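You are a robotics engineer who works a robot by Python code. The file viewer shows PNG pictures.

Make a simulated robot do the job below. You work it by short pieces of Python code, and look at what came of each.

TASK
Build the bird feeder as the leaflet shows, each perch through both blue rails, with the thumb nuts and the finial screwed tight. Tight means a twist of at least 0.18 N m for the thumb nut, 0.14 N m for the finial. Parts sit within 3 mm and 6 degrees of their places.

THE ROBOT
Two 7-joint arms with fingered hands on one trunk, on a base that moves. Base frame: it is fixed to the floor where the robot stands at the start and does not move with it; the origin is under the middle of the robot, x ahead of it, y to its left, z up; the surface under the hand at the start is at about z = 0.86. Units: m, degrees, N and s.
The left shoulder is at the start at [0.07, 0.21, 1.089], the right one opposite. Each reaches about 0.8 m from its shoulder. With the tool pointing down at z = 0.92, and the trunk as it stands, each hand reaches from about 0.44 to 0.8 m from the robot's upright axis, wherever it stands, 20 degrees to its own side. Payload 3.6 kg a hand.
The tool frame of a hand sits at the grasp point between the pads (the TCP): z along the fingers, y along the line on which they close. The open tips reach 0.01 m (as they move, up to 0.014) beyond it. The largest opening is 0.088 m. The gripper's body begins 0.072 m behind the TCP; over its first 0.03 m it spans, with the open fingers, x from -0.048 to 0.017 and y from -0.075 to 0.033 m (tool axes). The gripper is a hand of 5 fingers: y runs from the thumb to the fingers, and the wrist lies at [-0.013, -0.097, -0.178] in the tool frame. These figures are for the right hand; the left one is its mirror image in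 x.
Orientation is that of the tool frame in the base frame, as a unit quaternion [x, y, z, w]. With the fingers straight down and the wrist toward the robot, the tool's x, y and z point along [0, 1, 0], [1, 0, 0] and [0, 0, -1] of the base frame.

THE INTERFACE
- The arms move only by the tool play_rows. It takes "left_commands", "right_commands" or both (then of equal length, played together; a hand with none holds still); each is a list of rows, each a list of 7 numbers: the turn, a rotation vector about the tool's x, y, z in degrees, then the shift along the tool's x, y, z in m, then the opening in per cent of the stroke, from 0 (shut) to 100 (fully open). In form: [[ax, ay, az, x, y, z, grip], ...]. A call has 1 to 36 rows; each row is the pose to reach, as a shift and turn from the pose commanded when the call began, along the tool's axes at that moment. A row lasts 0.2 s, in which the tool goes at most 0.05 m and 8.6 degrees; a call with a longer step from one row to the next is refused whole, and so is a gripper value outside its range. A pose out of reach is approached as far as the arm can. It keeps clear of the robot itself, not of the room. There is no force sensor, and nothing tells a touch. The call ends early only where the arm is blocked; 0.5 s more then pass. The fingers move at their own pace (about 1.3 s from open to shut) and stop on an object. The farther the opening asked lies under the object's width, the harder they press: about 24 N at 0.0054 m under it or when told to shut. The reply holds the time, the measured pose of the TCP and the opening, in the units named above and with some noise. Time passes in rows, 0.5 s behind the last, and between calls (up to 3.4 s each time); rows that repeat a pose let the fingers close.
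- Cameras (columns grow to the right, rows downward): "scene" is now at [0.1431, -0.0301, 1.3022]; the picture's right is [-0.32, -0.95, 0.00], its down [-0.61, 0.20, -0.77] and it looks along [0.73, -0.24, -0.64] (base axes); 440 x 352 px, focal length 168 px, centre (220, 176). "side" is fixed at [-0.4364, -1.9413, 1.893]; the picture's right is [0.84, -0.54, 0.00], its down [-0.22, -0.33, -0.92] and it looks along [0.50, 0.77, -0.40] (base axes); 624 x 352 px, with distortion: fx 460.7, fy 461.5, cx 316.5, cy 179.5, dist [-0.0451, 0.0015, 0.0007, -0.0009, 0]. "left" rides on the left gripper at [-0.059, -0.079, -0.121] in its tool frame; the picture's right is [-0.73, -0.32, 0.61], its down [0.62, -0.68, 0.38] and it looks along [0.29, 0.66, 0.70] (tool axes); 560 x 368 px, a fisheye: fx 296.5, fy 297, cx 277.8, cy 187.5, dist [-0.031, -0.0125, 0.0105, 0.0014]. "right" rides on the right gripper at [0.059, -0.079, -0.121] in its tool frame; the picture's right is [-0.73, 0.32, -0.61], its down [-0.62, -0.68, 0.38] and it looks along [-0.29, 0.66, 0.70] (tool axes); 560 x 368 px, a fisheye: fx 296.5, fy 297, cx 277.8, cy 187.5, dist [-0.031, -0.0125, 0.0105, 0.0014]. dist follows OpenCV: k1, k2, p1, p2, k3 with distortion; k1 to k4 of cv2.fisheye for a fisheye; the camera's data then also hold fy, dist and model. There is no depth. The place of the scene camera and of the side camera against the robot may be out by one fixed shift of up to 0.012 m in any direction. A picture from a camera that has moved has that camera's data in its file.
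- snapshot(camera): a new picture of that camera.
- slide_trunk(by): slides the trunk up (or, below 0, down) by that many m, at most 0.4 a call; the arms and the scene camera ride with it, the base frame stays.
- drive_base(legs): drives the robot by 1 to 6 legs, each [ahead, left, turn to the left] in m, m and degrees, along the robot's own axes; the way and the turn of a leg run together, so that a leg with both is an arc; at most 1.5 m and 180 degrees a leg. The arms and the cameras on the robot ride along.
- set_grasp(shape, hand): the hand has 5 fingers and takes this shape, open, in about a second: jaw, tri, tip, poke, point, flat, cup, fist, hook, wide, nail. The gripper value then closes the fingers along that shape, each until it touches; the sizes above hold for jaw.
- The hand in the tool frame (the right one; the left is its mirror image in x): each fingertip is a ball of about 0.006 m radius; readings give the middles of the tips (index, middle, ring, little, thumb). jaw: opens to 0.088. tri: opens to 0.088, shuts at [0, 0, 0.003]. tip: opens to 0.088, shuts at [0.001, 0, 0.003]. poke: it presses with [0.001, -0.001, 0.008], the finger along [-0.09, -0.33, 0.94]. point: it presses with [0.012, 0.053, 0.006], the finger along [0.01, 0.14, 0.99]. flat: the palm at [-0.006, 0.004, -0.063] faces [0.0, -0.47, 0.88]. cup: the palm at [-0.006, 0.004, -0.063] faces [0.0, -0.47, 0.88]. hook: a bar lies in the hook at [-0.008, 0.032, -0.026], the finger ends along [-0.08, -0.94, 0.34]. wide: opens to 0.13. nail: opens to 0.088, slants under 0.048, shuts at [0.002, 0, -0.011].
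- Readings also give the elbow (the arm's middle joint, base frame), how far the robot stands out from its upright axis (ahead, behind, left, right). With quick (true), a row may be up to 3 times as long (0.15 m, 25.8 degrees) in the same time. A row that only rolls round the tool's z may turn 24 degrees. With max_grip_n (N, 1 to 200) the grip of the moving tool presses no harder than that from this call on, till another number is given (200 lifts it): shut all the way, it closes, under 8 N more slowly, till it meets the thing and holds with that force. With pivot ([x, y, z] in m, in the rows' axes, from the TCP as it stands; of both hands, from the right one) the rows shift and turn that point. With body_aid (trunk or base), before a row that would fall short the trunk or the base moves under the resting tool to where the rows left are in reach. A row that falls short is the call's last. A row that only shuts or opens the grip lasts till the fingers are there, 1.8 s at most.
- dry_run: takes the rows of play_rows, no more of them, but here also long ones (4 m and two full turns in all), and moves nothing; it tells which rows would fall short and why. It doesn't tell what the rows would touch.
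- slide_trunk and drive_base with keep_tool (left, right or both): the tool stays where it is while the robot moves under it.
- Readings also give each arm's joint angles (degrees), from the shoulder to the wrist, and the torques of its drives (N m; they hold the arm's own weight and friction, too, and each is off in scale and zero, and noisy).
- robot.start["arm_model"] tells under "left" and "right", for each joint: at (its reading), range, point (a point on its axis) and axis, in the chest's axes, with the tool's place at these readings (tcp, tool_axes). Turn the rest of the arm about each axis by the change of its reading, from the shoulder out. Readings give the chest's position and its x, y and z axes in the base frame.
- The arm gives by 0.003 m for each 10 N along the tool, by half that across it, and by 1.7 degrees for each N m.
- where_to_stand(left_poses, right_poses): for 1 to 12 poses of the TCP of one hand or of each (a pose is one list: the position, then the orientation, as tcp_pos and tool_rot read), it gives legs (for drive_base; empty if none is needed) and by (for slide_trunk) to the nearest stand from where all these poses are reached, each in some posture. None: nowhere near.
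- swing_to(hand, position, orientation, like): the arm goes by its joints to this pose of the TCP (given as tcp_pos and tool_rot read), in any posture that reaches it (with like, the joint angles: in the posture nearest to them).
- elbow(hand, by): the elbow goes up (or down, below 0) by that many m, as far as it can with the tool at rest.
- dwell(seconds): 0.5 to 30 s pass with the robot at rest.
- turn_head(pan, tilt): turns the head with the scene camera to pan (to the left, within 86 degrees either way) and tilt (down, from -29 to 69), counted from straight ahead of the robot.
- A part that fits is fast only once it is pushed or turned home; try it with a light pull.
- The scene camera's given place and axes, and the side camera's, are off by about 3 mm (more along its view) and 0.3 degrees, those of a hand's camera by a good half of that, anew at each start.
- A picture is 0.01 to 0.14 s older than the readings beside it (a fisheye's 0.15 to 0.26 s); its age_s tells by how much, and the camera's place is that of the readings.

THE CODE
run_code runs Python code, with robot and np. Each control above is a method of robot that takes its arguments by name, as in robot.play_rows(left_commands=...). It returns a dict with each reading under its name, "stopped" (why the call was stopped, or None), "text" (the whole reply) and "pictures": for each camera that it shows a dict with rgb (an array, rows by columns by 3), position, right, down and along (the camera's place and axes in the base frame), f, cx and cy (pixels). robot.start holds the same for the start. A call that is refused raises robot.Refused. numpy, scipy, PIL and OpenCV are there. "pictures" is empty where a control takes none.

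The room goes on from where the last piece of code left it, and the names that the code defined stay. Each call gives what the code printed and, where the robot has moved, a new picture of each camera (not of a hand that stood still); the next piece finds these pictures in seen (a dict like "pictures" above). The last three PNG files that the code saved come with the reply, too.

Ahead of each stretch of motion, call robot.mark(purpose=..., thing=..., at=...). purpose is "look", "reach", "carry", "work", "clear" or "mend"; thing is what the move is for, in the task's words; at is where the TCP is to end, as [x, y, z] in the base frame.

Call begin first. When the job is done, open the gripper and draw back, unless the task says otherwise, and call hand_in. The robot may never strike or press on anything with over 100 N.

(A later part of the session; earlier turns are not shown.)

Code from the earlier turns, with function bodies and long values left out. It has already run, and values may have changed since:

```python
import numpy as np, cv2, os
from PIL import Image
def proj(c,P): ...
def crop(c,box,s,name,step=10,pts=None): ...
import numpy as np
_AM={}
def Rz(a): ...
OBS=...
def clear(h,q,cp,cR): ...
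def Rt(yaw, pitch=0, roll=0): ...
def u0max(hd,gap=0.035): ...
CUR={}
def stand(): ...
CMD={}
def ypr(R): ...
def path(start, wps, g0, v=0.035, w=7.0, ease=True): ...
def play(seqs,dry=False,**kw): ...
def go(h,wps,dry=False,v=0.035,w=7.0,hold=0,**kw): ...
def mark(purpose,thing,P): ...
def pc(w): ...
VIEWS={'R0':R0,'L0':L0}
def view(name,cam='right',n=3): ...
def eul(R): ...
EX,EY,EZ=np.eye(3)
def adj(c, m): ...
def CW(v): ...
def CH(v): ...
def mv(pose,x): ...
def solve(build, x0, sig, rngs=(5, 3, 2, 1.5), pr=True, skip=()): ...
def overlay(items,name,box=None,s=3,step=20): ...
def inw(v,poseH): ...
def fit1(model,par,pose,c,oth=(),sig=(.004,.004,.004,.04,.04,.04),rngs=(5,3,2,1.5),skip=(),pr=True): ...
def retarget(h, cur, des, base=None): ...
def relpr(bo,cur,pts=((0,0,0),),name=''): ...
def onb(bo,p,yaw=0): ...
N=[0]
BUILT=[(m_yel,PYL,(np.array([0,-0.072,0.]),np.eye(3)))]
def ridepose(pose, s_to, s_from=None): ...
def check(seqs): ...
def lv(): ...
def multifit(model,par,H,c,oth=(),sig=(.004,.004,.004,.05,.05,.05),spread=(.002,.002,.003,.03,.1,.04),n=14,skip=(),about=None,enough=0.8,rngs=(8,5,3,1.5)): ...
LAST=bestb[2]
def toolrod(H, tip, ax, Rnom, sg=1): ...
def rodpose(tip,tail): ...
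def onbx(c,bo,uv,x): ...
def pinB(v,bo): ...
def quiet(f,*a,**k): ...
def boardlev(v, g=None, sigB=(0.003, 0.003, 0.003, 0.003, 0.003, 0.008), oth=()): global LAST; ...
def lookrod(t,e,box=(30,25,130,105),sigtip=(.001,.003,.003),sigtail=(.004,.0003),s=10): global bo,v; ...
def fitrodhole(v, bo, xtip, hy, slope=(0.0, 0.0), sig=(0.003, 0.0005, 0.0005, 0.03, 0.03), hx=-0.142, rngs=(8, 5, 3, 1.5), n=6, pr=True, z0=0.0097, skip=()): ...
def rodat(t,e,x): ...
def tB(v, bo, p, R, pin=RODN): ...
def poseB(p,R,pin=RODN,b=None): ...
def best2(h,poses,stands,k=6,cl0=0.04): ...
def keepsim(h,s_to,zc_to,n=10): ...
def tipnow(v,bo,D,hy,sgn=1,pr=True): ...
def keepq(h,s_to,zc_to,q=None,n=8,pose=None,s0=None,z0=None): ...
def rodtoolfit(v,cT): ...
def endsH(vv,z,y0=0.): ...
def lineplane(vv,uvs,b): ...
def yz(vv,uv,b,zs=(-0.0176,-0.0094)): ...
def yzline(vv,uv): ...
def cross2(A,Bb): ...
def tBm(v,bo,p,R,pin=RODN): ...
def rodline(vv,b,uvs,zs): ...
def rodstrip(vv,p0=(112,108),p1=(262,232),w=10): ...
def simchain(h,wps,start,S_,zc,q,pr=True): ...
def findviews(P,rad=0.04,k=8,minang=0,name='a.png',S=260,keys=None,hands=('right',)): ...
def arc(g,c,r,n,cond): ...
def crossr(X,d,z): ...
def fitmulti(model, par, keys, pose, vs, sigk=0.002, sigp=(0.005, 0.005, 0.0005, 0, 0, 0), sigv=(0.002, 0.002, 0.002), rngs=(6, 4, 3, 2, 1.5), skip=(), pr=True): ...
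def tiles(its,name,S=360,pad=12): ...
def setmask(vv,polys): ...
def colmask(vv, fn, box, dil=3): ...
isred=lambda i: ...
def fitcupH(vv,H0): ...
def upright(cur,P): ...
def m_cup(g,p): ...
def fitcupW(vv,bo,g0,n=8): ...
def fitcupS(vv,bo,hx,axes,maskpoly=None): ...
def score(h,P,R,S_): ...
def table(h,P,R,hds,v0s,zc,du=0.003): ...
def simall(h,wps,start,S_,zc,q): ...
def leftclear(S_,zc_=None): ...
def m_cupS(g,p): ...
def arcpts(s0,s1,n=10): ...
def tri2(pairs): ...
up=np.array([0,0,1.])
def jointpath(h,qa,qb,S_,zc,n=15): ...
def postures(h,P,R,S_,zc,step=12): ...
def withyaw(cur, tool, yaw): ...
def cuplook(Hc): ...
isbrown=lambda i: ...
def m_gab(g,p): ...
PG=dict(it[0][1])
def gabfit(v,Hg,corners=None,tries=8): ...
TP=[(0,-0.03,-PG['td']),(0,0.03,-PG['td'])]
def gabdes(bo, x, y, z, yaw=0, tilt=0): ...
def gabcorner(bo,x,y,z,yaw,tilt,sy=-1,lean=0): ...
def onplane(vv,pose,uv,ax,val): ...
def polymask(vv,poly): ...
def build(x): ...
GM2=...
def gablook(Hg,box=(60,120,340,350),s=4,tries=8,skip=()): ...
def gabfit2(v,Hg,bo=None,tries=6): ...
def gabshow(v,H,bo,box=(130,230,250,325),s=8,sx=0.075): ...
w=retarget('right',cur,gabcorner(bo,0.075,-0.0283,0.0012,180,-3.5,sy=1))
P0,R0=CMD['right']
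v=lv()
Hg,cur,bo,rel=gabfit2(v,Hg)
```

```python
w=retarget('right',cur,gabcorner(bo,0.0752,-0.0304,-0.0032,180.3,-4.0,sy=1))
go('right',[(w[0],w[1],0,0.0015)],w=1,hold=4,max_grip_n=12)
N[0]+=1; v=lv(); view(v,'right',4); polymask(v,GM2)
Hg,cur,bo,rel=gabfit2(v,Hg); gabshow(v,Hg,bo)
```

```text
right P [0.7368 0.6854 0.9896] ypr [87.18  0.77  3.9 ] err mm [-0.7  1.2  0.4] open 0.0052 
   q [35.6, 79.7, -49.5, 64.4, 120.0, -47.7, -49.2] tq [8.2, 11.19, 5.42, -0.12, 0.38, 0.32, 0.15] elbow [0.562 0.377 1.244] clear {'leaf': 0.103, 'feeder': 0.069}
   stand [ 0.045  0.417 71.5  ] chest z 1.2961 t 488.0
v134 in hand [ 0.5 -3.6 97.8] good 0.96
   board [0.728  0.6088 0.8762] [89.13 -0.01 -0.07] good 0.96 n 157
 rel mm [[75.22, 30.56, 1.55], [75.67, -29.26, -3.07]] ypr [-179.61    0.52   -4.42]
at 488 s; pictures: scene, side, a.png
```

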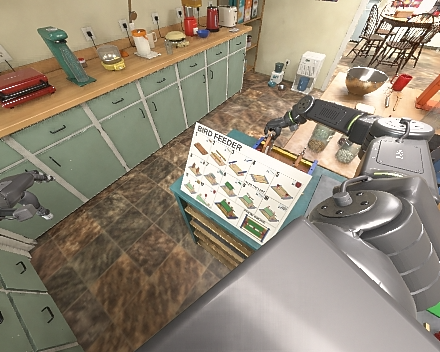

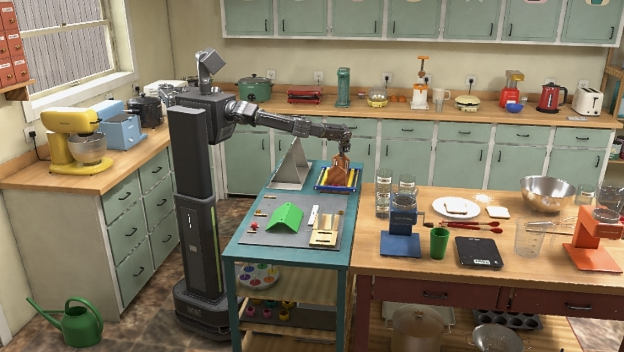

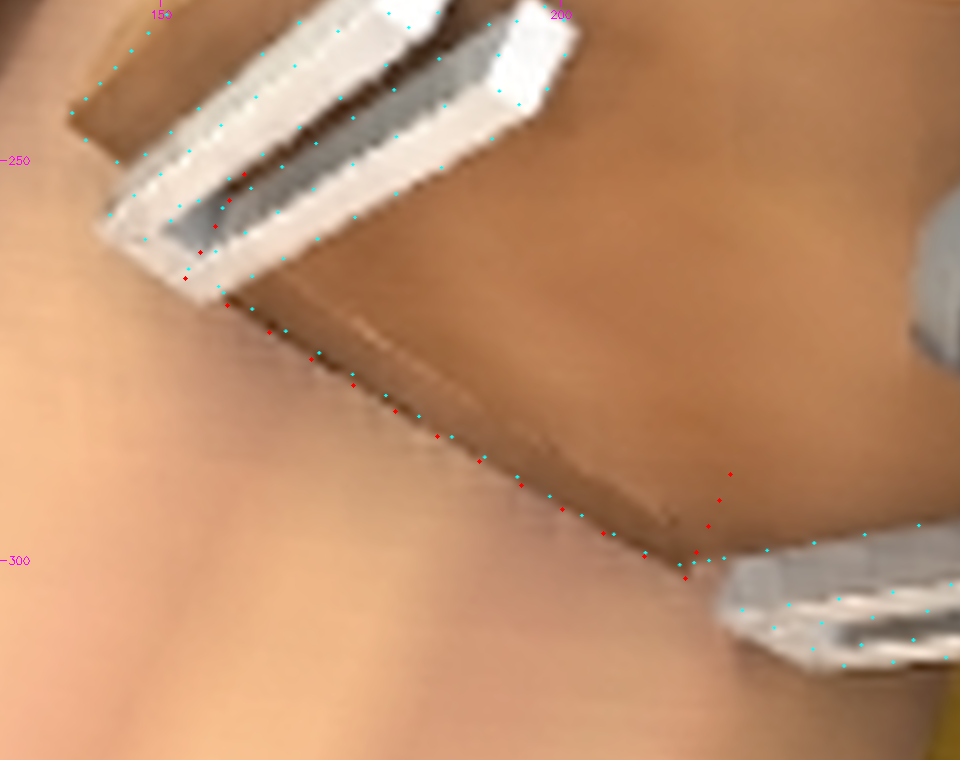

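```python
w0=retarget('right',cur,gabcorner(bo,0.0752,-0.0305,-0.0035,180.1,-4.0,sy=1))
wa=retarget('right',cur,gabcorner(bo,0.0752,-0.0304,-0.0045,180.1,-2.0,sy=1))
wb=retarget('right',cur,gabcorner(bo,0.0752,-0.0302,-0.006,180.1,-0.4,sy=1))
go('right',[(w0[0],w0[1],0),(w0[0],w0[1],0),(wa[0],wa[1],0),(wb[0],wb[1],0)],v=0.003,w=1,hold=4,max_grip_n=12)
N[0]+=1; v=lv(); view(v,'right',4); polymask(v,GM2)
Hg,cur,bo,rel=gabfit2(v,Hg); gabshow(v,Hg,bo)
```

```text
right P [0.7296 0.6862 0.9847] ypr [86.78  0.39 -0.34] err mm [-0.8  1.3  0.2] open 0.0057 
   q [34.0, 82.4, -51.3, 71.5, 115.3, -40.7, -44.0] tq [7.93, 10.67, 5.7, -0.39, 0.33, 0.3, 0.13] elbow [0.563 0.368 1.255] clear {'leaf': 0.11, 'feeder': 0.068}
   stand [ 0.045  0.417 71.5  ] chest z 1.2961 t 490.1
v135 in hand [ 1.1 -3.2 97.5] good 0.93
   board [0.7288 0.61   0.8757] [89.15  0.01 -0.07] good 0.94 n 163
 rel mm [[76.16, 30.04, -4.62], [75.19, -29.95, -4.83]] ypr [179.07   0.23  -0.2 ]
at 490 s; pictures: scene, right, side, a.png
```

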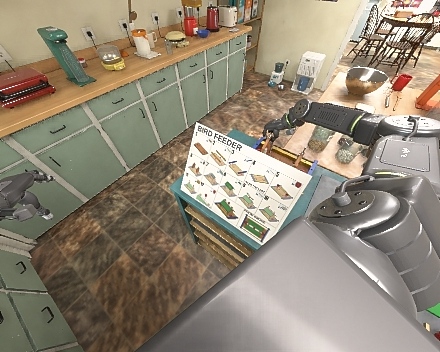

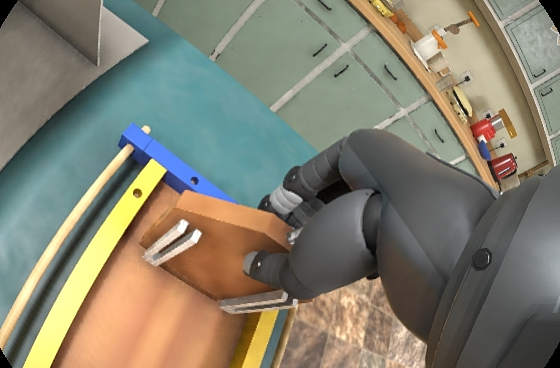

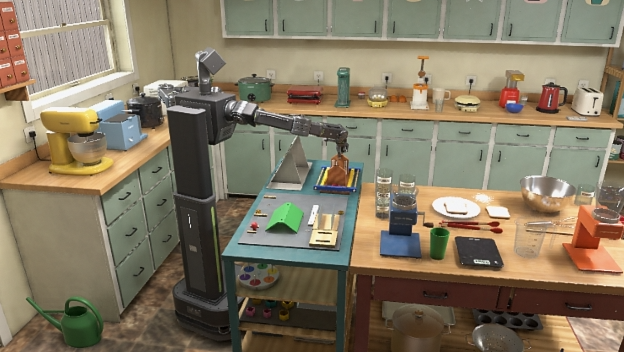

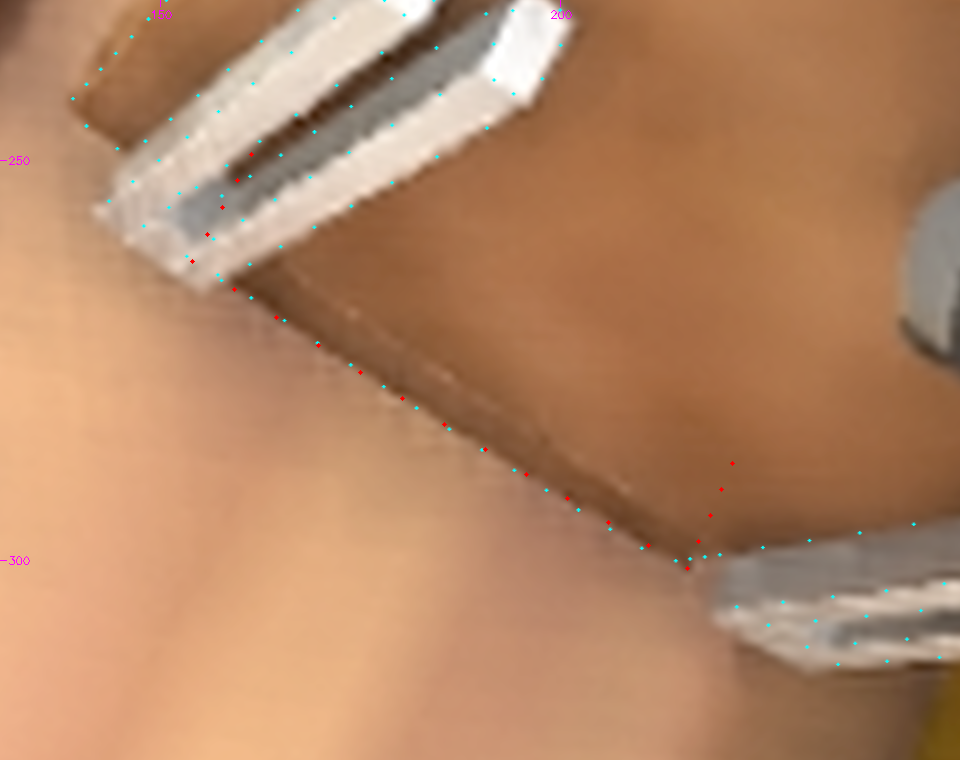

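```python
P0,R0=CMD['right']
mark('work','second gable',P0-up*0.015)
go('right',[(P0+[0,-0.0003,-0.012],R0,0,0.0025),(P0+[0,-0.0003,-0.0155],R0,0,0.0015)],hold=4,max_grip_n=12)
PG['ten']=0
N[0]+=1; v=lv(); view(v,'right',4); polymask(v,GM2)
Hg,cur,bo,rel=gabfit2(v,Hg); gabshow(v,Hg,bo)
```

```text
right P [0.7305 0.6866 0.9711] ypr [86.74  0.54 -0.4 ] err mm [0.2 2.  2.1] open 0.0065 
   q [32.9, 81.0, -51.2, 69.8, 116.2, -39.7, -45.9] tq [4.3, 8.75, 2.3, -0.39, -0.22, -0.15, 0.05] elbow [0.563 0.371 1.247] clear {'leaf': 0.103, 'feeder': 0.059}
   stand [ 0.045  0.417 71.5  ] chest z 1.2964 t 493.0
v136 in hand [ 0.9 -3.6 96.9] good 0.89
   board [0.7285 0.6088 0.8753] [89.32 -0.01 -0.09] good 0.92 n 158
 rel mm [[75.13, 30.07, -16.62], [74.39, -29.93, -16.99]] ypr [179.3   -0.12  -0.35]
at 493 s; pictures: scene, right, side, a.png
```

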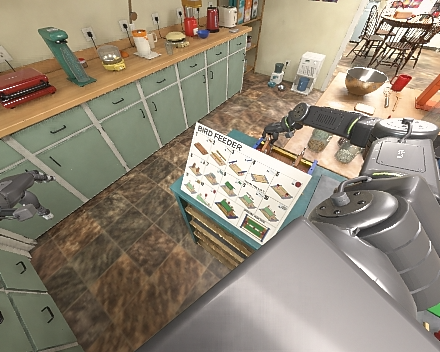

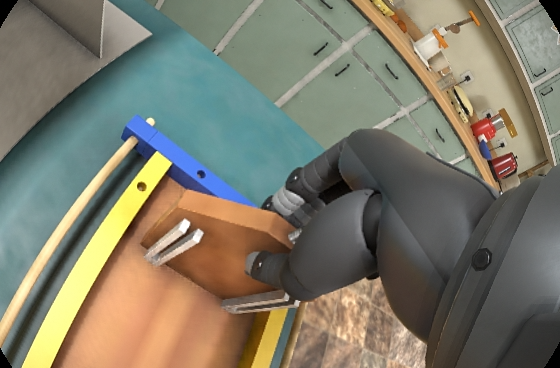

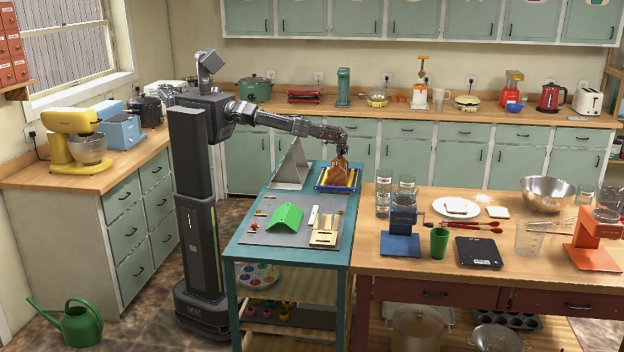

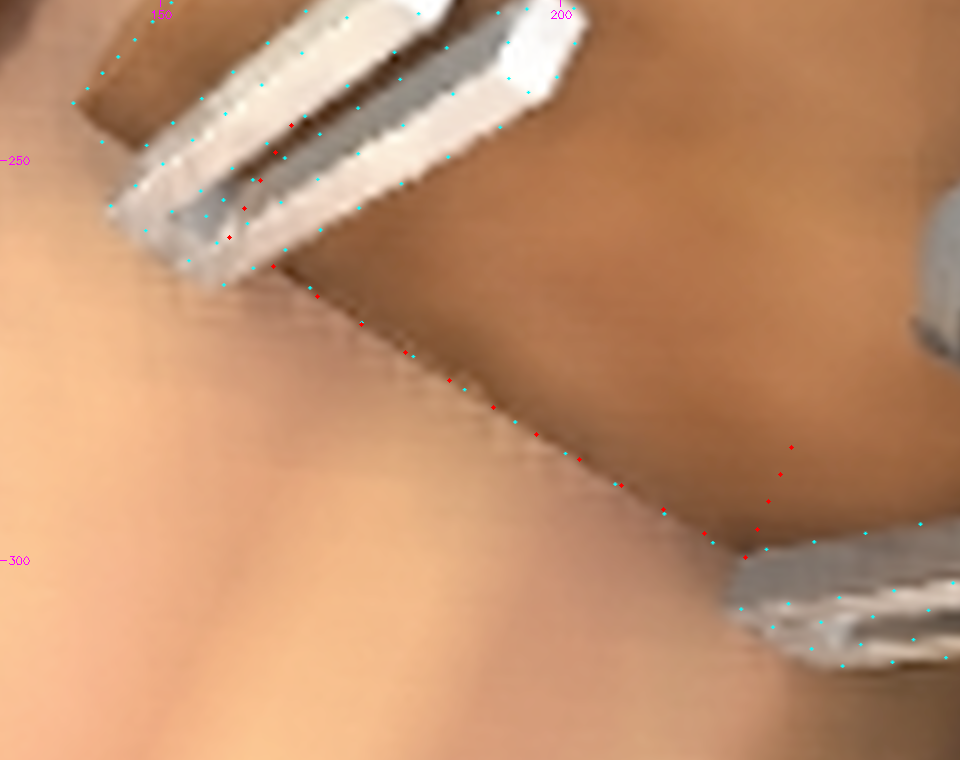

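```python
a=crop(VIEWS['v126'],(70,205,240,368),5,None,10); b=crop(VIEWS['v107'],(115,0,285,163),5,None,10)
Image.fromarray(np.concatenate([a,b],1)).save('a.png')
a=crop(VIEWS['v127'],(165,85,335,248),5,None,10); b=crop(VIEWS['v104'],(220,55,390,218),5,None,10)
Image.fromarray(np.concatenate([a,b],1)).save('b.png')
```

```text
at 493 s; pictures: a.png, b.png
```

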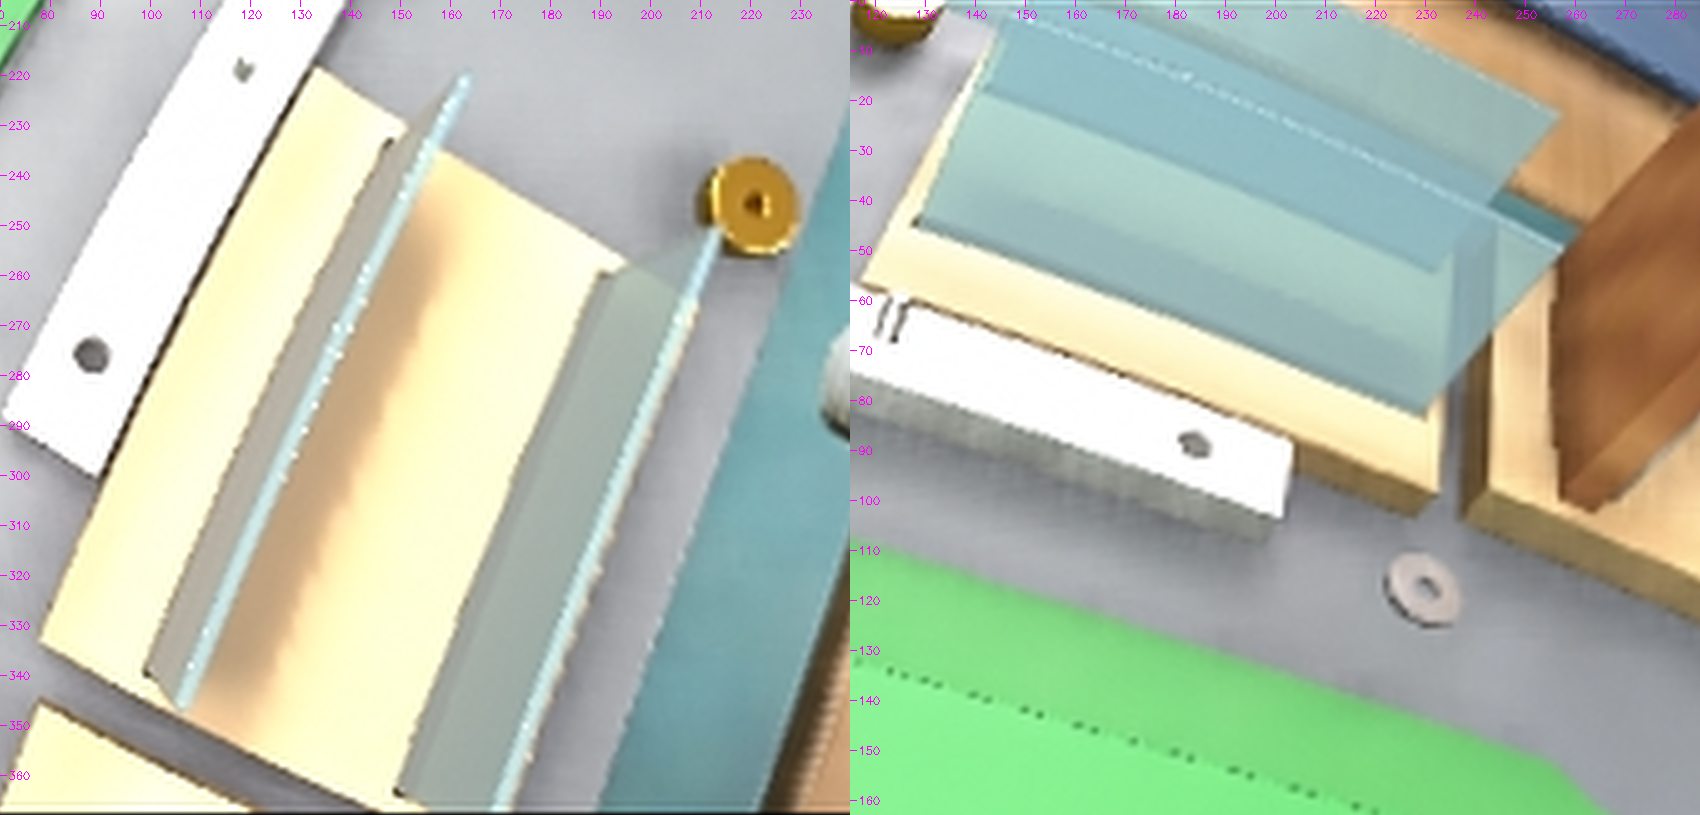

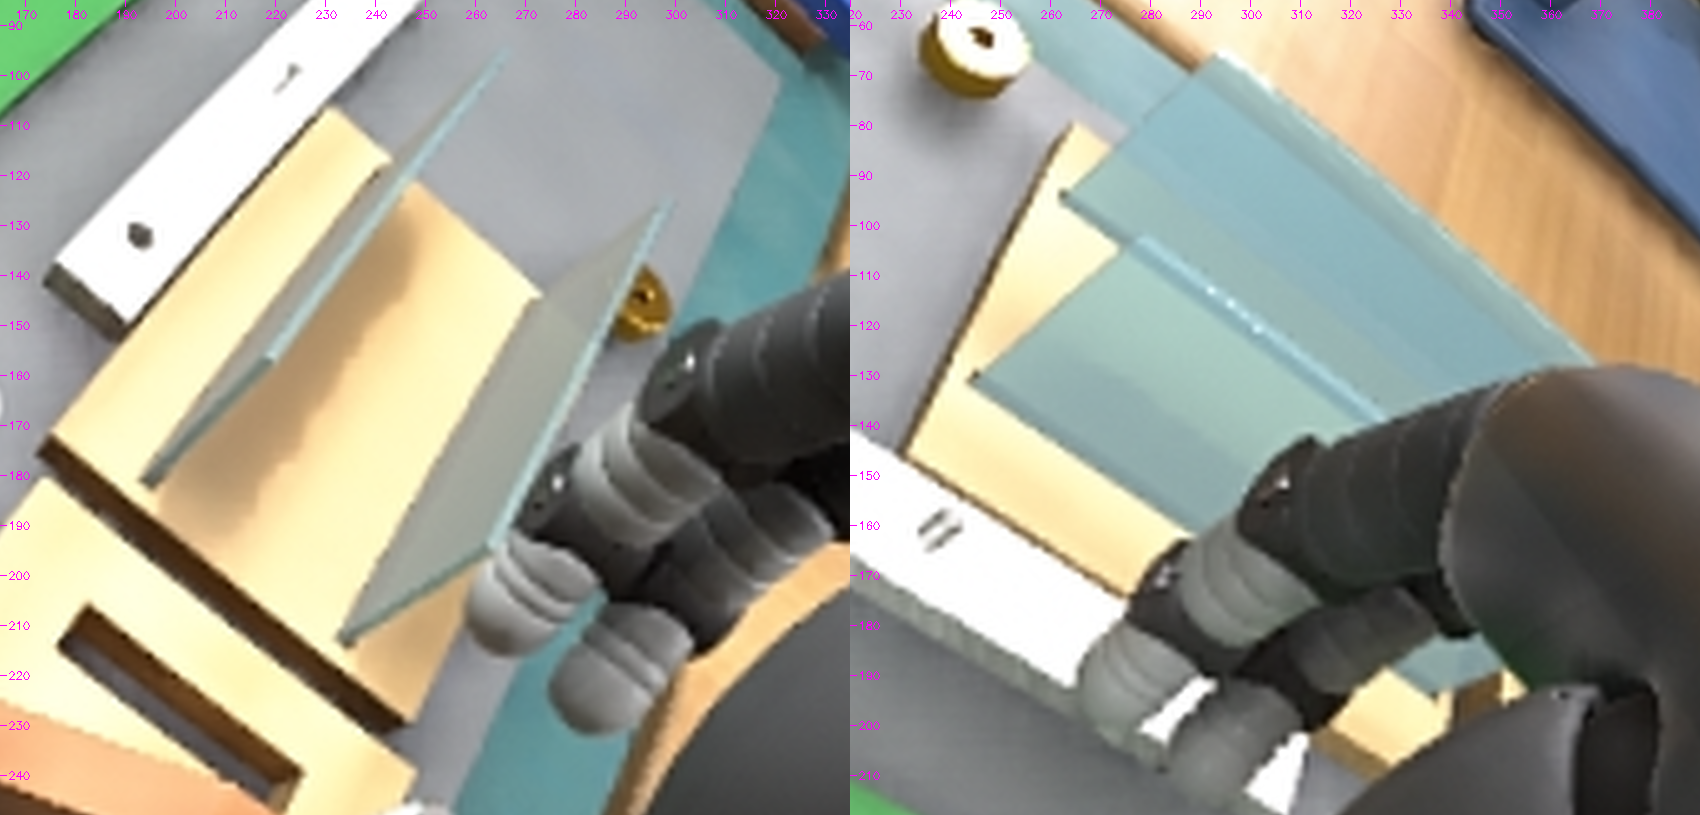

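```python
def m_pane(g,p):
    a,t,h=p['a'],p['t'],p['h']; sy=1 if g.cam[1]>0 else -1
    g.cur='top'; g.line((-a,-sy*t,0),(a,-sy*t,0),30)
    g.cur='top2'; g.line((-a,sy*t,0),(a,sy*t,0),20)
    g.cur='bot'; g.line((-a,sy*t,-h),(a,sy*t,-h),30)
    for sx in(-1,1):
        vis=g.cam[0]*sx>a
        g.cur='end'; g.line((sx*a,-sy*t if vis else sy*t,-h),(sx*a,-sy*t if vis else sy*t,0),14)
        g.cur='cap'; g.line((sx*a,-t,0),(sx*a,t,0),1)
        g.cur='end2'; X=np.array([sx*a,sy*t,0.])+np.linspace(0.1,0.9,8)[:,None]*[0,0,-h]; g.add(X,EZ,vis)
PP=dict(a=0.068,t=0.0015,h=0.063)
print(tri2([('v126',(163,220)),('v127',(265.5,95.5)),('v104',(278.5,102))]).round(4),tri2([('v126',(106.5,346.5)),('v127',(219,157)),('v107',(257.7,49.5))]).round(4),tri2([('v127',(298.5,125)),('v104',(293.5,65))]).round(4),tri2([('v127',(263.5,194)),('v107',(257,23))]).round(4),tri2([('v126',(99.5,339.5)),('v127',(193.5,181.5)),('v107',(230,83.5))]).round(4))
```

```text
[0.6945 0.1787 0.9386] [0.6964 0.0435 0.9415] [0.7547 0.1817 0.9389] [0.7562 0.0461 0.9408] [0.695  0.0427 0.8798]
at 493 s; pictures: none, as the robot has not moved
```

```python
PP=dict(a=0.068,t=0.0015,h=0.060)
pn=(np.array([0.6955,0.111,0.940]),Rz(90.8)); pf=(np.array([0.7555,0.1135,0.940]),Rz(90.8))
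vs=['v126','v127','v107','v104','v128']; keys=['a','t','h']; nk=3
def build(x):
    par=dict(PP); par.update({k:PP[k]+x[i] for i,k in enumerate(keys)}); out=[]
    a=mv(pn,x[nk:nk+6]); b=mv(pf,x[nk+6:nk+12])
    for j,k in enumerate(vs):
        c=adj(CW(k),x[nk+12+6*j:nk+18+6*j]); out+=[(m_pane,par,a,c,[]),(m_pane,par,b,c,[])]
    return out
sig=[.002,.0003,.002]+[.002,.002,.002,.002,.02,.02]*2+[.0015,.0015,.0015,.002,.002,.002]*len(vs)
x,sd=solve(build,np.zeros(len(sig)),sig,(3,2,1.5,1.5),skip=('top2','end2')); it=build(x); pn=it[0][2]; pf=it[1][2]
print({k:round(it[0][1][k]*1000,1) for k in keys},(sd[:nk]*1000).round(1)); print(pn[0].round(4),eul(pn[1]).round(1),pf[0].round(4),eul(pf[1]).round(1))
tiles([it[0:2],it[2:4],it[4:6],it[6:8]],'a.png',440,5)
```

```text
fit n/med px: [(90, 0.15), (74, 0.21), (90, 0.11), (80, 0.11), (88, 0.12), (64, 0.07), (37, 0.13), (59, 0.15), (90, 0.17), (58, 0.12)]
{'a': np.float64(67.6), 't': np.float64(1.6), 'h': np.float64(61.7)} [0.3 0.1 0.3]
[0.6956 0.1118 0.9399] [90.7  0.   0.5] [0.7563 0.1127 0.9395] [90.7  0.   0.8]
at 493 s; pictures: a.png
```

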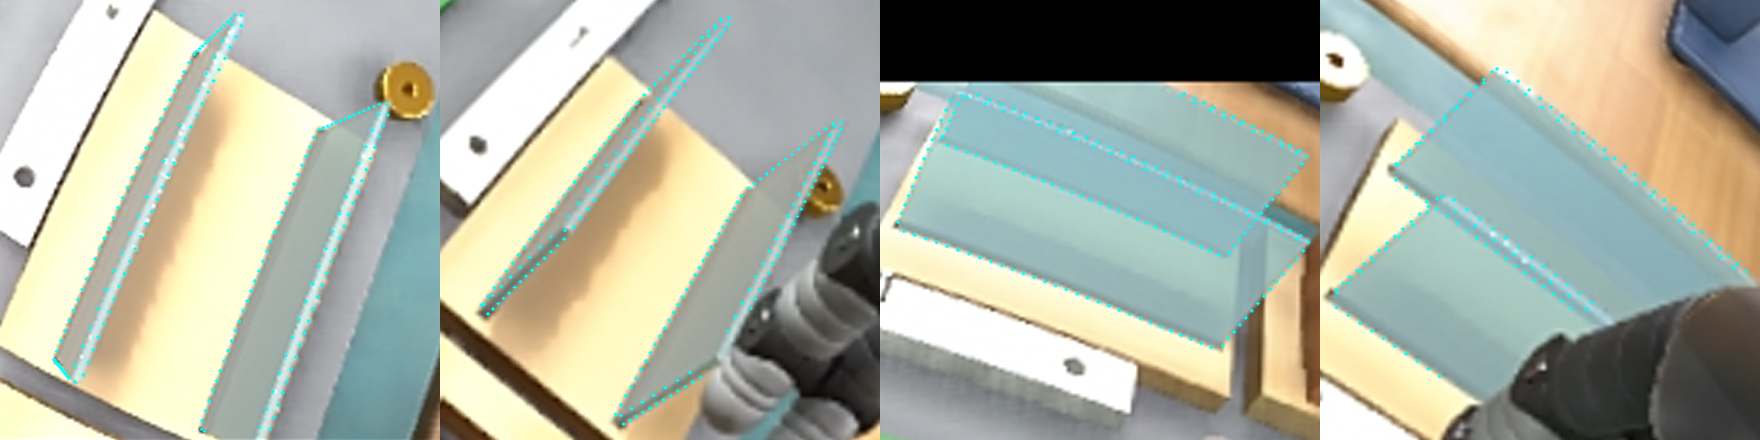

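```python
PP=dict(a=0.0677,t=0.0015,h=0.0617)
OBS.pop('gables',None); OBS['feeder']=([0.68,0.52,0.8],[0.78,0.70,1.0])
BO=(np.array([0.7287,0.6095,0.8757]),Rz(89.25))
q=np.array(CUR['right_joint angles']); S=stand(); zc=CUR['chest position'][2]; P0,R0=CMD['right']
pk1=np.array([0.6956,0.1118,0.929]); pk2=np.array([0.7563,0.1127,0.929]); plF=np.array([0.765,0.609,0.945]); plN=np.array([0.693,0.61,0.945]); R0y=Rt(0,0)
res=[]
for hd in (45,53,62):
  for v0 in (0.26,0.32,0.38):
    for dz in (0,-0.04):
        S_=(u0max(hd)-0.003,v0,hd); z2=zc+dz
        mid=(np.array([0.70,0.30,1.08+dz]),Rt(15,0)); rp=ridepose(mid,S_); rp=(rp[0]-up*dz,rp[1])
        q1,m1,c1,e1=simall('right',[(P0+up*0.085,R0),rp],CMD['right'],S,zc,q)
        if m1<0: continue
        w2=[]
        for pk,pl in ((pk1,plF),(pk2,plN)):
            w2+=[(pk+up*0.05,R0y),(pk,R0y),(pk+up*0.06,R0y),(np.array([pl[0],0.42,1.06]),R0y),(pl+up*0.115,R0y),(pl,R0y),(pl+up*0.11,R0y),(np.array([pl[0],0.42,1.05]),R0y)]
        q2,m2,c2,e2=simall('right',w2,mid,S_,z2,q1)
        res.append((round(min(min(m1,m2)/15,min(c1,c2)/0.04),2),np.round(S_,3),round(z2,3),round(m1),round(m2),round(c1,3),round(c2,3),rp[0].round(2),q1.round(0),q2.round(0)))
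res.sort(key=lambda x:-x[0])
for r in res[:8]: print(*r)
```

```text
0.07 [ 0.025  0.38  45.   ] 1.296 34 1 0.089 0.02 [0.68 0.65 1.08] [ 32. 104. -50. 110.  63. -45.  57.] [ 83.  77. -95. 107.  48. -73.  84.]
0.07 [ 0.025  0.38  45.   ] 1.256 34 1 0.089 0.027 [0.68 0.65 1.08] [ 32. 104. -50. 110.  63. -45.  57.] [  98.   78. -104.  108.   53.  -76.   82.]
0.07 [ 0.027  0.32  53.   ] 1.296 31 1 0.092 0.026 [0.69 0.61 1.08] [ 31. 110. -53. 113.  60. -44.  69.] [  88.   80. -100.  107.   48.  -75.   90.]
0.07 [ 0.027  0.32  53.   ] 1.256 31 1 0.092 0.032 [0.69 0.61 1.08] [ 31. 110. -53. 113.  60. -44.  69.] [ 107.   81. -114.  109.   53.  -78.   87.]
0.07 [ 0.027  0.38  53.   ] 1.296 27 1 0.1 0.034 [0.71 0.55 1.08] [ 26. 120. -60. 113.  64. -28.  67.] [  88.   91. -101.  112.   47.  -71.   85.]
0.07 [ 0.027  0.38  53.   ] 1.256 27 1 0.1 0.034 [0.71 0.55 1.08] [ 26. 120. -60. 113.  64. -28.  67.] [ 110.   92. -115.  114.   51.  -77.   80.]
0.07 [ 0.034  0.26  62.   ] 1.296 27 1 0.098 0.032 [0.7  0.57 1.08] [ 31. 117. -59. 117.  58. -42.  80.] [  92.   85. -105.  108.   48.  -77.   94.]
0.07 [ 0.034  0.26  62.   ] 1.256 27 1 0.098 0.034 [0.7  0.57 1.08] [ 31. 117. -59. 117.  58. -42.  80.] [ 137.   84. -146.  109.   54.  -79.   92.]
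at 493 s; pictures: none, as the robot has not moved
```

```python
OBS['feeder']=([0.70,0.52,0.8],[0.76,0.70,0.97])
res=[]
for hd in (40,53,64):
  for v0 in (0.26,0.34,0.42):
    for dz in (0,0.04,0.08):
        S_=(u0max(hd)-0.003,v0,hd); z2=zc+dz
        mid=(np.array([0.70,0.30,1.08+dz]),Rt(15,0)); rp=ridepose(mid,S_); rp=(rp[0]-up*dz,rp[1])
        q1,m1,c1,e1=simall('right',[(P0+up*0.085,R0),rp],CMD['right'],S,zc,q)
        if m1<0: continue
        st=mid; ms=[]; cs=[]; q2=q1
        for pk,pl in ((pk1,plF),(pk2,plN)):
            for w2 in ([(pk+up*0.05,R0y),(pk,R0y),(pk+up*0.06,R0y)],[(np.array([pl[0],0.42,1.05]),R0y),(pl+up*0.105,R0y),(pl,R0y),(pl+up*0.1,R0y),(np.array([pl[0],0.42,1.045]),R0y)]):
                q2,m2,c2,e2=simall('right',w2,st,S_,z2,q2); st=w2[-1]; ms.append(round(m2)); cs.append(round(c2,3))
        res.append((round(min(min(m1,*ms)/15,min(c1,*cs)/0.04),2),np.round(S_,3),round(z2,3),round(m1),ms,[float(c_) for c_ in cs],rp[0].round(2),q2.round(0)))
res.sort(key=lambda x:-x[0])
for r in res[:10]: print(*r)
```

```text
0.2 [ 0.025  0.42  40.   ] 1.376 34 [38, 5, 26, 3] [0.083, 0.03, 0.071, 0.008] [0.68 0.67 1.08] [ 48.  70. -67. 100.  36. -67.  82.]
0.2 [ 0.027  0.34  53.   ] 1.376 30 [13, 4, 27, 3] [0.083, 0.035, 0.071, 0.022] [0.7  0.59 1.08] [ 51.  79. -74. 103.  38. -67.  94.]
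0.13 [ 0.027  0.42  53.   ] 1.336 21 [11, 8, 31, 2] [0.083, 0.049, 0.071, 0.032] [0.72 0.52 1.08] [ 59.  95. -83. 112.  43. -61.  90.]
0.07 [ 0.025  0.42  40.   ] 1.296 34 [38, 1, 13, 1] [0.083, 0.009, 0.071, 0.018] [0.68 0.67 1.08] [ 77.  76. -89. 106.  47. -71.  81.]
0.07 [ 0.025  0.42  40.   ] 1.336 34 [38, 7, 20, 1] [0.083, 0.018, 0.071, 0.011] [0.68 0.67 1.08] [ 60.  73. -76. 104.  41. -69.  81.]
0.07 [ 0.027  0.34  53.   ] 1.296 30 [29, 1, 17, 1] [0.083, 0.03, 0.071, 0.031] [0.7  0.59 1.08] [ 83.  84. -97. 109.  47. -74.  89.]
0.07 [ 0.027  0.34  53.   ] 1.336 30 [27, 6, 21, 1] [0.083, 0.03, 0.071, 0.026] [0.7  0.59 1.08] [ 66.  82. -84. 107.  42. -70.  91.]
0.07 [ 0.027  0.42  53.   ] 1.296 21 [22, 1, 26, 1] [0.083, 0.038, 0.071, 0.036] [0.72 0.52 1.08] [ 83.  98. -98. 114.  47. -67.  82.]
0.07 [ 0.036  0.26  64.   ] 1.296 26 [22, 1, 16, 1] [0.083, 0.038, 0.071, 0.036] [0.7  0.54 1.08] [  93.   88. -107.  109.   47.  -77.   94.]
0.07 [ 0.036  0.26  64.   ] 1.336 26 [20, 6, 21, 1] [0.083, 0.034, 0.071, 0.031] [0.7  0.54 1.08] [ 67.  86. -88. 107.  44. -73.  98.]
at 493 s; pictures: none, as the robot has not moved
```

```python
def window(h,P,R,S_,zc,step=10):
    cp=np.array([S_[0],S_[1],zc]); cR=Rz(S_[2]); rng=_AM[h]['rng']; out=[]
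    for q_ in postures(h,P,R,S_,zc,step):
        m_=np.minimum(q_-rng[:,0],rng[:,1]-q_); d=clear(h,q_,cp,cR); k=min(d,key=d.get)
        if q_[2]<40 and q_[5]<0: out.append((round(q_[0]),round(q_[5]),round(m_.min()),round(d[k]*100),k[0]))
    return sorted(out)
for S_,z2 in (((0.027,0.40,55),1.33),((0.04,0.36,66),1.30)):
  for rl in (0,15):
    for nm,P_ in (('N hov',plN+up*0.1),('N',plN),('F hov',plF+up*0.1),('F',plF)):
        print(S_,z2,rl,nm,' '.join('%d/%d/m%d/c%d%s'%w for w in window('right',P_,Rt(0,0,rl),S_,z2,22)))
```

```text
(0.027, 0.4, 55) 1.33 0 N hov 68/-80/m1/c9l 80/-75/m6/c9l 92/-71/m10/c9l 103/-65/m16/c9l 113/-58/m2/c9l
(0.027, 0.4, 55) 1.33 0 N 22/-80/m1/c-4l 24/-77/m4/c-5l 27/-73/m8/c-4l 30/-79/m2/c-1l 37/-76/m5/c1l 47/-73/m8/c2l 58/-69/m12/c3l 69/-65/m16/c4l 80/-60/m21/c4l 90/-55/m15/c4l
(0.027, 0.4, 55) 1.33 0 F hov 50/-79/m2/c8l 59/-75/m6/c9l 69/-71/m10/c11l 80/-67/m14/c12l 90/-62/m19/c13l 100/-56/m19/c14l 108/-49/m2/c14l
(0.027, 0.4, 55) 1.33 0 F 33/-70/m11/c-3l 34/-70/m11/c-1l 35/-68/m13/c-5l 38/-68/m13/c1l 38/-65/m16/c-5l 43/-66/m15/c3l 51/-63/m18/c4l 60/-59/m22/c6l 69/-55/m26/c6f 78/-50/m31/c6f 86/-44/m16/c6f
(0.027, 0.4, 55) 1.33 15 N hov 29/-76/m5/c6l 39/-72/m9/c7l 51/-68/m13/c8l 64/-65/m16/c8l 77/-62/m19/c8l 90/-58/m23/c8l 103/-54/m19/c8l 113/-49/m3/c8l
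(0.027, 0.4, 55) 1.33 15 N 14/-69/m12/c-2l 15/-70/m11/c-3l 17/-69/m12/c-5l 17/-67/m14/c0l 22/-67/m14/c-4l 22/-64/m17/c1l 31/-61/m20/c2l 42/-58/m23/c2l 54/-55/m26/c3l 66/-52/m29/c3l 78/-48/m33/c4l 89/-44/m16/c4l
(0.027, 0.4, 55) 1.33 15 F hov 30/-77/m4/c2l 31/-78/m3/c-1l 31/-73/m8/c5l 35/-78/m3/c-4l 35/-69/m12/c8l 40/-76/m5/c-2l 43/-65/m16/c9l 53/-60/m21/c11l 65/-57/m24/c12l 77/-53/m28/c12l 89/-49/m32/c13l 100/-44/m19/c13l 110/-38/m2/c14l
(0.027, 0.4, 55) 1.33 15 F 26/-61/m20/c0l 27/-62/m19/c-2l 27/-59/m22/c2l 30/-56/m25/c4l 31/-61/m20/c-4l 37/-52/m29/c5l 46/-49/m32/c6f 56/-45/m36/c6f 66/-41/m40/c6f 77/-37/m34/c6f 86/-32/m16/c6f
(0.04, 0.36, 66) 1.3 0 N hov 87/-79/m2/c9l 101/-76/m5/c9l 114/-72/m9/c9l
(0.04, 0.36, 66) 1.3 0 N 26/-79/m2/c-5l 36/-78/m3/c3l 48/-75/m6/c4l 60/-72/m9/c4l 73/-69/m12/c4l 86/-65/m16/c4l 97/-60/m12/c4l
(0.04, 0.36, 66) 1.3 0 F hov 59/-77/m4/c11l 71/-74/m7/c12l 84/-71/m10/c13l 97/-68/m13/c13l 109/-63/m16/c14l
(0.04, 0.36, 66) 1.3 0 F 24/-79/m2/c-1l 24/-78/m3/c1l 26/-76/m5/c3l 27/-77/m4/c-4l 31/-73/m8/c4l 32/-74/m7/c-5l 40/-69/m12/c6l 50/-66/m15/c6f 62/-62/m19/c6f 73/-59/m22/c6f 85/-55/m26/c6f 95/-50/m12/c6f
(0.04, 0.36, 66) 1.3 15 N hov 14/-77/m4/c7l 24/-73/m8/c8l 38/-70/m11/c8l 53/-69/m12/c8l 67/-67/m14/c8l 82/-66/m15/c8l 97/-65/m16/c8l 111/-63/m17/c8l
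(0.04, 0.36, 66) 1.3 15 N 4/-75/m6/c0l 4/-71/m10/c1l 6/-77/m4/c-1l 9/-67/m14/c2l 10/-77/m4/c-3l 16/-76/m5/c-5l 18/-64/m17/c3l 30/-61/m20/c3l 44/-59/m22/c4l 57/-57/m24/c4l 71/-55/m26/c4l 85/-53/m28/c4l 98/-50/m11/c4l
(0.04, 0.36, 66) 1.3 15 F hov 18/-77/m4/c7l 21/-72/m9/c9l 29/-67/m14/c11l 41/-63/m18/c11l 54/-61/m20/c12l 68/-59/m22/c12l 83/-57/m24/c13l 97/-55/m26/c13l 110/-52/m17/c13l
(0.04, 0.36, 66) 1.3 15 F 13/-64/m17/c4l 14/-68/m13/c3l 17/-70/m11/c1l 17/-60/m21/c6f 22/-70/m11/c-2l 24/-56/m25/c6f 34/-53/m28/c6f 46/-50/m31/c6f 59/-47/m34/c6f 72/-44/m37/c6f 84/-41/m28/c6f 96/-38/m11/c6f
at 493 s; pictures: none, as the robot has not moved
```

```python
R0y=Rt(0,0,12); res=[]; sh=np.array([0,0.008,0])
for hd in (50,58,66):
  for v0 in (0.30,0.36,0.42):
    for dz in (0,0.03):
        S_=(u0max(hd)-0.003,v0,hd); z2=zc+dz
        mid=(np.array([0.70,0.30,1.08+dz]),Rt(15,0,8)); rp=ridepose(mid,S_); rp=(rp[0]-up*dz,rp[1])
        q1,m1,c1,e1=simall('right',[(P0+up*0.085,R0),rp],CMD['right'],S,zc,q)
        if m1<0: continue
        st=mid; ms=[]; cs=[]; q2=q1
        for pk,pl in ((pk1+sh,plF+sh),(pk2+sh,plN+sh)):
            for w2 in ([(pk+up*0.05,R0y),(pk,R0y),(pk+up*0.06,R0y)],[(np.array([pl[0],0.42,1.05]),R0y),(pl+up*0.105,R0y),(pl,R0y),(pl+up*0.1,R0y),(np.array([pl[0],0.42,1.045]),R0y)]):
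                q2,m2,c2,e2=simall('right',w2,st,S_,z2,q2); st=w2[-1]; ms.append(round(m2)); cs.append(round(c2,3))
        res.append((round(min(min(m1,*ms)/15,min(c1,*cs)/0.04),2),np.round(S_,3),round(z2,3),round(m1),ms,[float(c_) for c_ in cs],rp[0].round(2),q2.round(0)))
res.sort(key=lambda x:-x[0])
for r in res[:10]: print(*r)
```

```text
0.4 [ 0.03  0.3  58.  ] 1.326 27 [14, 16, 15, 6] [0.077, 0.049, 0.065, 0.021] [0.7  0.57 1.08] [ 47.  90. -68. 110.  42. -59. 102.]
0.2 [ 0.026  0.3   50.   ] 1.326 34 [28, 4, 26, 5] [0.078, 0.019, 0.065, 0.008] [0.67 0.66 1.08] [ 46.  75. -59. 104.  40. -66.  92.]
0.07 [ 0.026  0.3   50.   ] 1.296 34 [33, 10, 22, 1] [0.078, 0.022, 0.065, 0.008] [0.67 0.66 1.08] [ 49.  76. -58. 106.  43. -69.  90.]
0.07 [ 0.03  0.3  58.  ] 1.296 27 [24, 11, 32, 1] [0.077, 0.046, 0.065, 0.019] [0.7  0.57 1.08] [ 44.  92. -60. 112.  46. -62.  99.]
-0.07 [ 0.026  0.36  50.   ] 1.296 32 [29, 12, 30, -1] [0.077, 0.04, 0.065, 0.124] [0.69 0.61 1.08] [-39. 146. -31. 110. 163.  18.  26.]
-0.07 [ 0.026  0.36  50.   ] 1.326 32 [15, 17, 3, -1] [0.077, 0.043, 0.065, 0.121] [0.69 0.61 1.08] [-46. 146. -28. 108. 163.  22.  28.]
-0.07 [ 0.026  0.42  50.   ] 1.296 20 [19, -1, 4, -1] [0.077, 0.139, 0.065, 0.103] [0.72 0.55 1.08] [-35. 146. -34. 113. 163.  19.  24.]
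-0.07 [ 0.026  0.42  50.   ] 1.326 20 [8, -1, -1, -1] [0.077, 0.139, 0.074, 0.101] [0.72 0.55 1.08] [-45. 146. -26. 108. 163.  20.  28.]
-0.07 [ 0.03  0.36 58.  ] 1.296 11 [14, -1, 8, -1] [0.078, 0.139, 0.065, 0.106] [0.71 0.52 1.08] [-34. 146. -39. 115. 163.  20.  30.]
-0.07 [ 0.03  0.36 58.  ] 1.326 11 [15, -1, 10, -1] [0.078, 0.139, 0.065, 0.104] [0.71 0.52 1.08] [-42. 146. -36. 114. 163.  25.  33.]
at 493 s; pictures: none, as the robot has not moved
```

```python
res=[]
for rl in (0,8,14):
 R0y=Rt(0,0,rl)
 for hd,v0 in ((50,0.36),(58,0.30),(58,0.36),(66,0.3),(50,0.42)):
    for dz in (0,0.03):
        S_=(u0max(hd)-0.003,v0,hd); z2=zc+dz
        mid=(np.array([0.70,0.30,1.06]),Rt(10,0,rl))
        qs=[q_ for q_ in postures('right',*mid,S_,z2,10) if q_[2]<-60 and q_[5]<0 and q_[0]>50]
        for q1 in sorted(qs,key=lambda q_:q_[0])[::3]:
            st=mid; ms=[]; cs=[]; q2=q1
            for pk,pl in ((pk1+sh,plF+sh),(pk2+sh,plN+sh)):
                for w2 in ([(pk+up*0.05,R0y),(pk,R0y),(pk+up*0.06,R0y)],[(np.array([pl[0],0.42,1.05]),R0y),(pl+up*0.105,R0y),(pl,R0y),(pl+up*0.1,R0y),(np.array([pl[0],0.42,1.045]),R0y)]):
                    q2,m2,c2,e2=simall('right',w2,st,S_,z2,q2); st=w2[-1]; ms.append(round(m2)); cs.append(round(c2,3))
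                    if m2<0: break
                if m2<0: break
            res.append((round(min(min(ms)/15,min(cs)/0.04),2),rl,np.round(S_,3),round(z2,3),ms,[float(c_) for c_ in cs],q1.round(0),q2.round(0)))
res.sort(key=lambda x:-x[0])
for r in res[:12]: print(*r)
```

```text
0.92 14 [ 0.03  0.3  58.  ] 1.296 [14, 18, 15, 19] [0.076, 0.057, 0.064, 0.037] [ 100.  116. -109.  113.   59.  -50.   61.] [ 110.   93. -125.  112.   44.  -62.   98.]
0.87 8 [ 0.026  0.36  50.   ] 1.296 [17, 24, 13, 14] [0.08, 0.061, 0.068, 0.035] [  98.  108. -107.  111.   59.  -52.   57.] [ 101.   86. -116.  110.   47.  -63.   91.]
0.87 8 [ 0.03  0.3  58.  ] 1.296 [15, 20, 15, 13] [0.08, 0.061, 0.068, 0.037] [ 100.  114. -108.  115.   55.  -56.   63.] [ 109.   89. -124.  111.   46.  -67.   96.]
0.8 14 [ 0.03  0.3  58.  ] 1.296 [20, 23, 24, 12] [0.076, 0.057, 0.064, 0.032] [ 77. 114. -94. 113.  60. -41.  69.] [ 80.  93. -96. 112.  45. -60.  99.]
0.78 8 [ 0.026  0.36  50.   ] 1.326 [13, 22, 20, 12] [0.08, 0.055, 0.068, 0.031] [  80.  105. -100.  109.   56.  -42.   65.] [ 79.  85. -99. 109.  43. -60.  94.]
0.73 8 [ 0.038  0.3   66.   ] 1.326 [13, 16, 11, 12] [0.08, 0.061, 0.068, 0.041] [  72.  123. -100.  116.   50.  -39.   76.] [  92.  102. -112.  115.   41.  -63.   99.]
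0.73 14 [ 0.03  0.3  58.  ] 1.326 [11, 23, 31, 17] [0.076, 0.057, 0.064, 0.034] [ 75. 112. -99. 112.  54. -36.  74.] [  83.   91. -104.  111.   41.  -57.  103.]
0.73 14 [ 0.03  0.36 58.  ] 1.296 [16, 21, 15, 11] [0.076, 0.057, 0.064, 0.033] [ 80. 122. -98. 112.  68. -37.  55.] [ 69. 103. -89. 116.  46. -53.  96.]
0.73 14 [ 0.038  0.3   66.   ] 1.296 [14, 16, 19, 11] [0.076, 0.057, 0.064, 0.039] [ 53. 126. -88. 116.  57. -24.  82.] [ 78. 106. -97. 118.  44. -58. 101.]
0.73 14 [ 0.038  0.3   66.   ] 1.296 [11, 11, 17, 12] [0.076, 0.057, 0.064, 0.04] [ 74. 127. -97. 116.  61. -36.  68.] [  86.  107. -103.  118.   44.  -59.   98.]
0.73 14 [ 0.038  0.3   66.   ] 1.326 [11, 15, 14, 19] [0.076, 0.057, 0.064, 0.041] [  73.  125. -102.  114.   54.  -31.   74.] [ 102.  107. -121.  116.   39.  -59.   99.]
0.7 14 [ 0.03  0.3  58.  ] 1.326 [12, 20, 13, 11] [0.076, 0.055, 0.064, 0.028] [ 52. 112. -84. 112.  51. -29.  84.] [ 62.  91. -84. 111.  41. -57. 103.]
at 493 s; pictures: none, as the robot has not moved
```

```python
P0,R0=CMD['right']; g_=pc(0.032); Pr=P0+up*0.003
s=[(Pr,R0,0),(Pr,R0,g_)]+[(Pr,R0,g_)]*4+path((Pr,R0),[(Pr+up*0.02,R0,g_,0.008),(Pr+up*0.08,R0,g_,0.02)],g_)
s+=[s[-1]]*3
mark('clear','second gable',s[-1][0]); assert check({'right':s}); play({'right':s},max_grip_n=12)
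BUILT[-1]=(m_gab,dict(PG),(np.array([-0.075,0,-0.0013]),np.eye(3))); BUILT.append((m_gab,dict(PG),(np.array([0.075,0,-0.0013]),Rz(180))))
N[0]+=1; v=lv(); view(v,'right',4); bo=boardlev(v)
gL=fit1(m_gab,PG,onb(bo,(0.075,0,-0.001),180),CW(v),sig=(.001,.001,.002,.02,.02,.02)); relpr(bo,gL,[(0,0,0),(0,0,0.15)])
overlay(LAST,'a.png',(0,100,340,368),3,50)
S5=(0.029,0.31,57); mid=(np.array([0.70,0.28,1.07]),Rt(8,0,12)); rp=ridepose(mid,S5); print(rp[0].round(3),ypr(rp[1]).round(1))
simchain('right',[(*rp,0)],CMD['right'],stand(),CUR['chest position'][2],np.array(CUR['right_joint angles']))
```

```text
right P [0.7312 0.686  1.0497] ypr [86.74  0.39 -0.34] err mm [ 0.8  1.4 -2.3] open 0.0309 
   q [37.7, 87.0, -47.3, 75.8, 111.9, -47.9, -37.9] tq [7.26, 10.78, 5.36, 0.13, 0.38, 0.46, 0.13] elbow [0.563 0.355 1.28 ] clear {}
   stand [ 0.045  0.417 71.5  ] chest z 1.2963 t 497.5
   board [0.7285 0.6088 0.8765] [89.24 -0.02 -0.16] good 0.92 n 424
   fit n/med px: [(208, 0.21)]
   sd mm [0.18 0.19 0.43] deg [0.12 0.12 0.13]
 rel mm [[74.79, -0.03, -1.8], [75.12, -1.38, 148.2]] ypr [179.39  -0.13  -0.51]
[0.702 0.556 1.07 ] [22.5  0.  12. ]
     [0.702 0.556 1.07 ] [22.  0. 12.] [ 31. 120. -67. 114.  58. -24.  87.] [27, 0.11, 'leaf', 0.0001]
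at 498 s; pictures: scene, right, side, a.png
```

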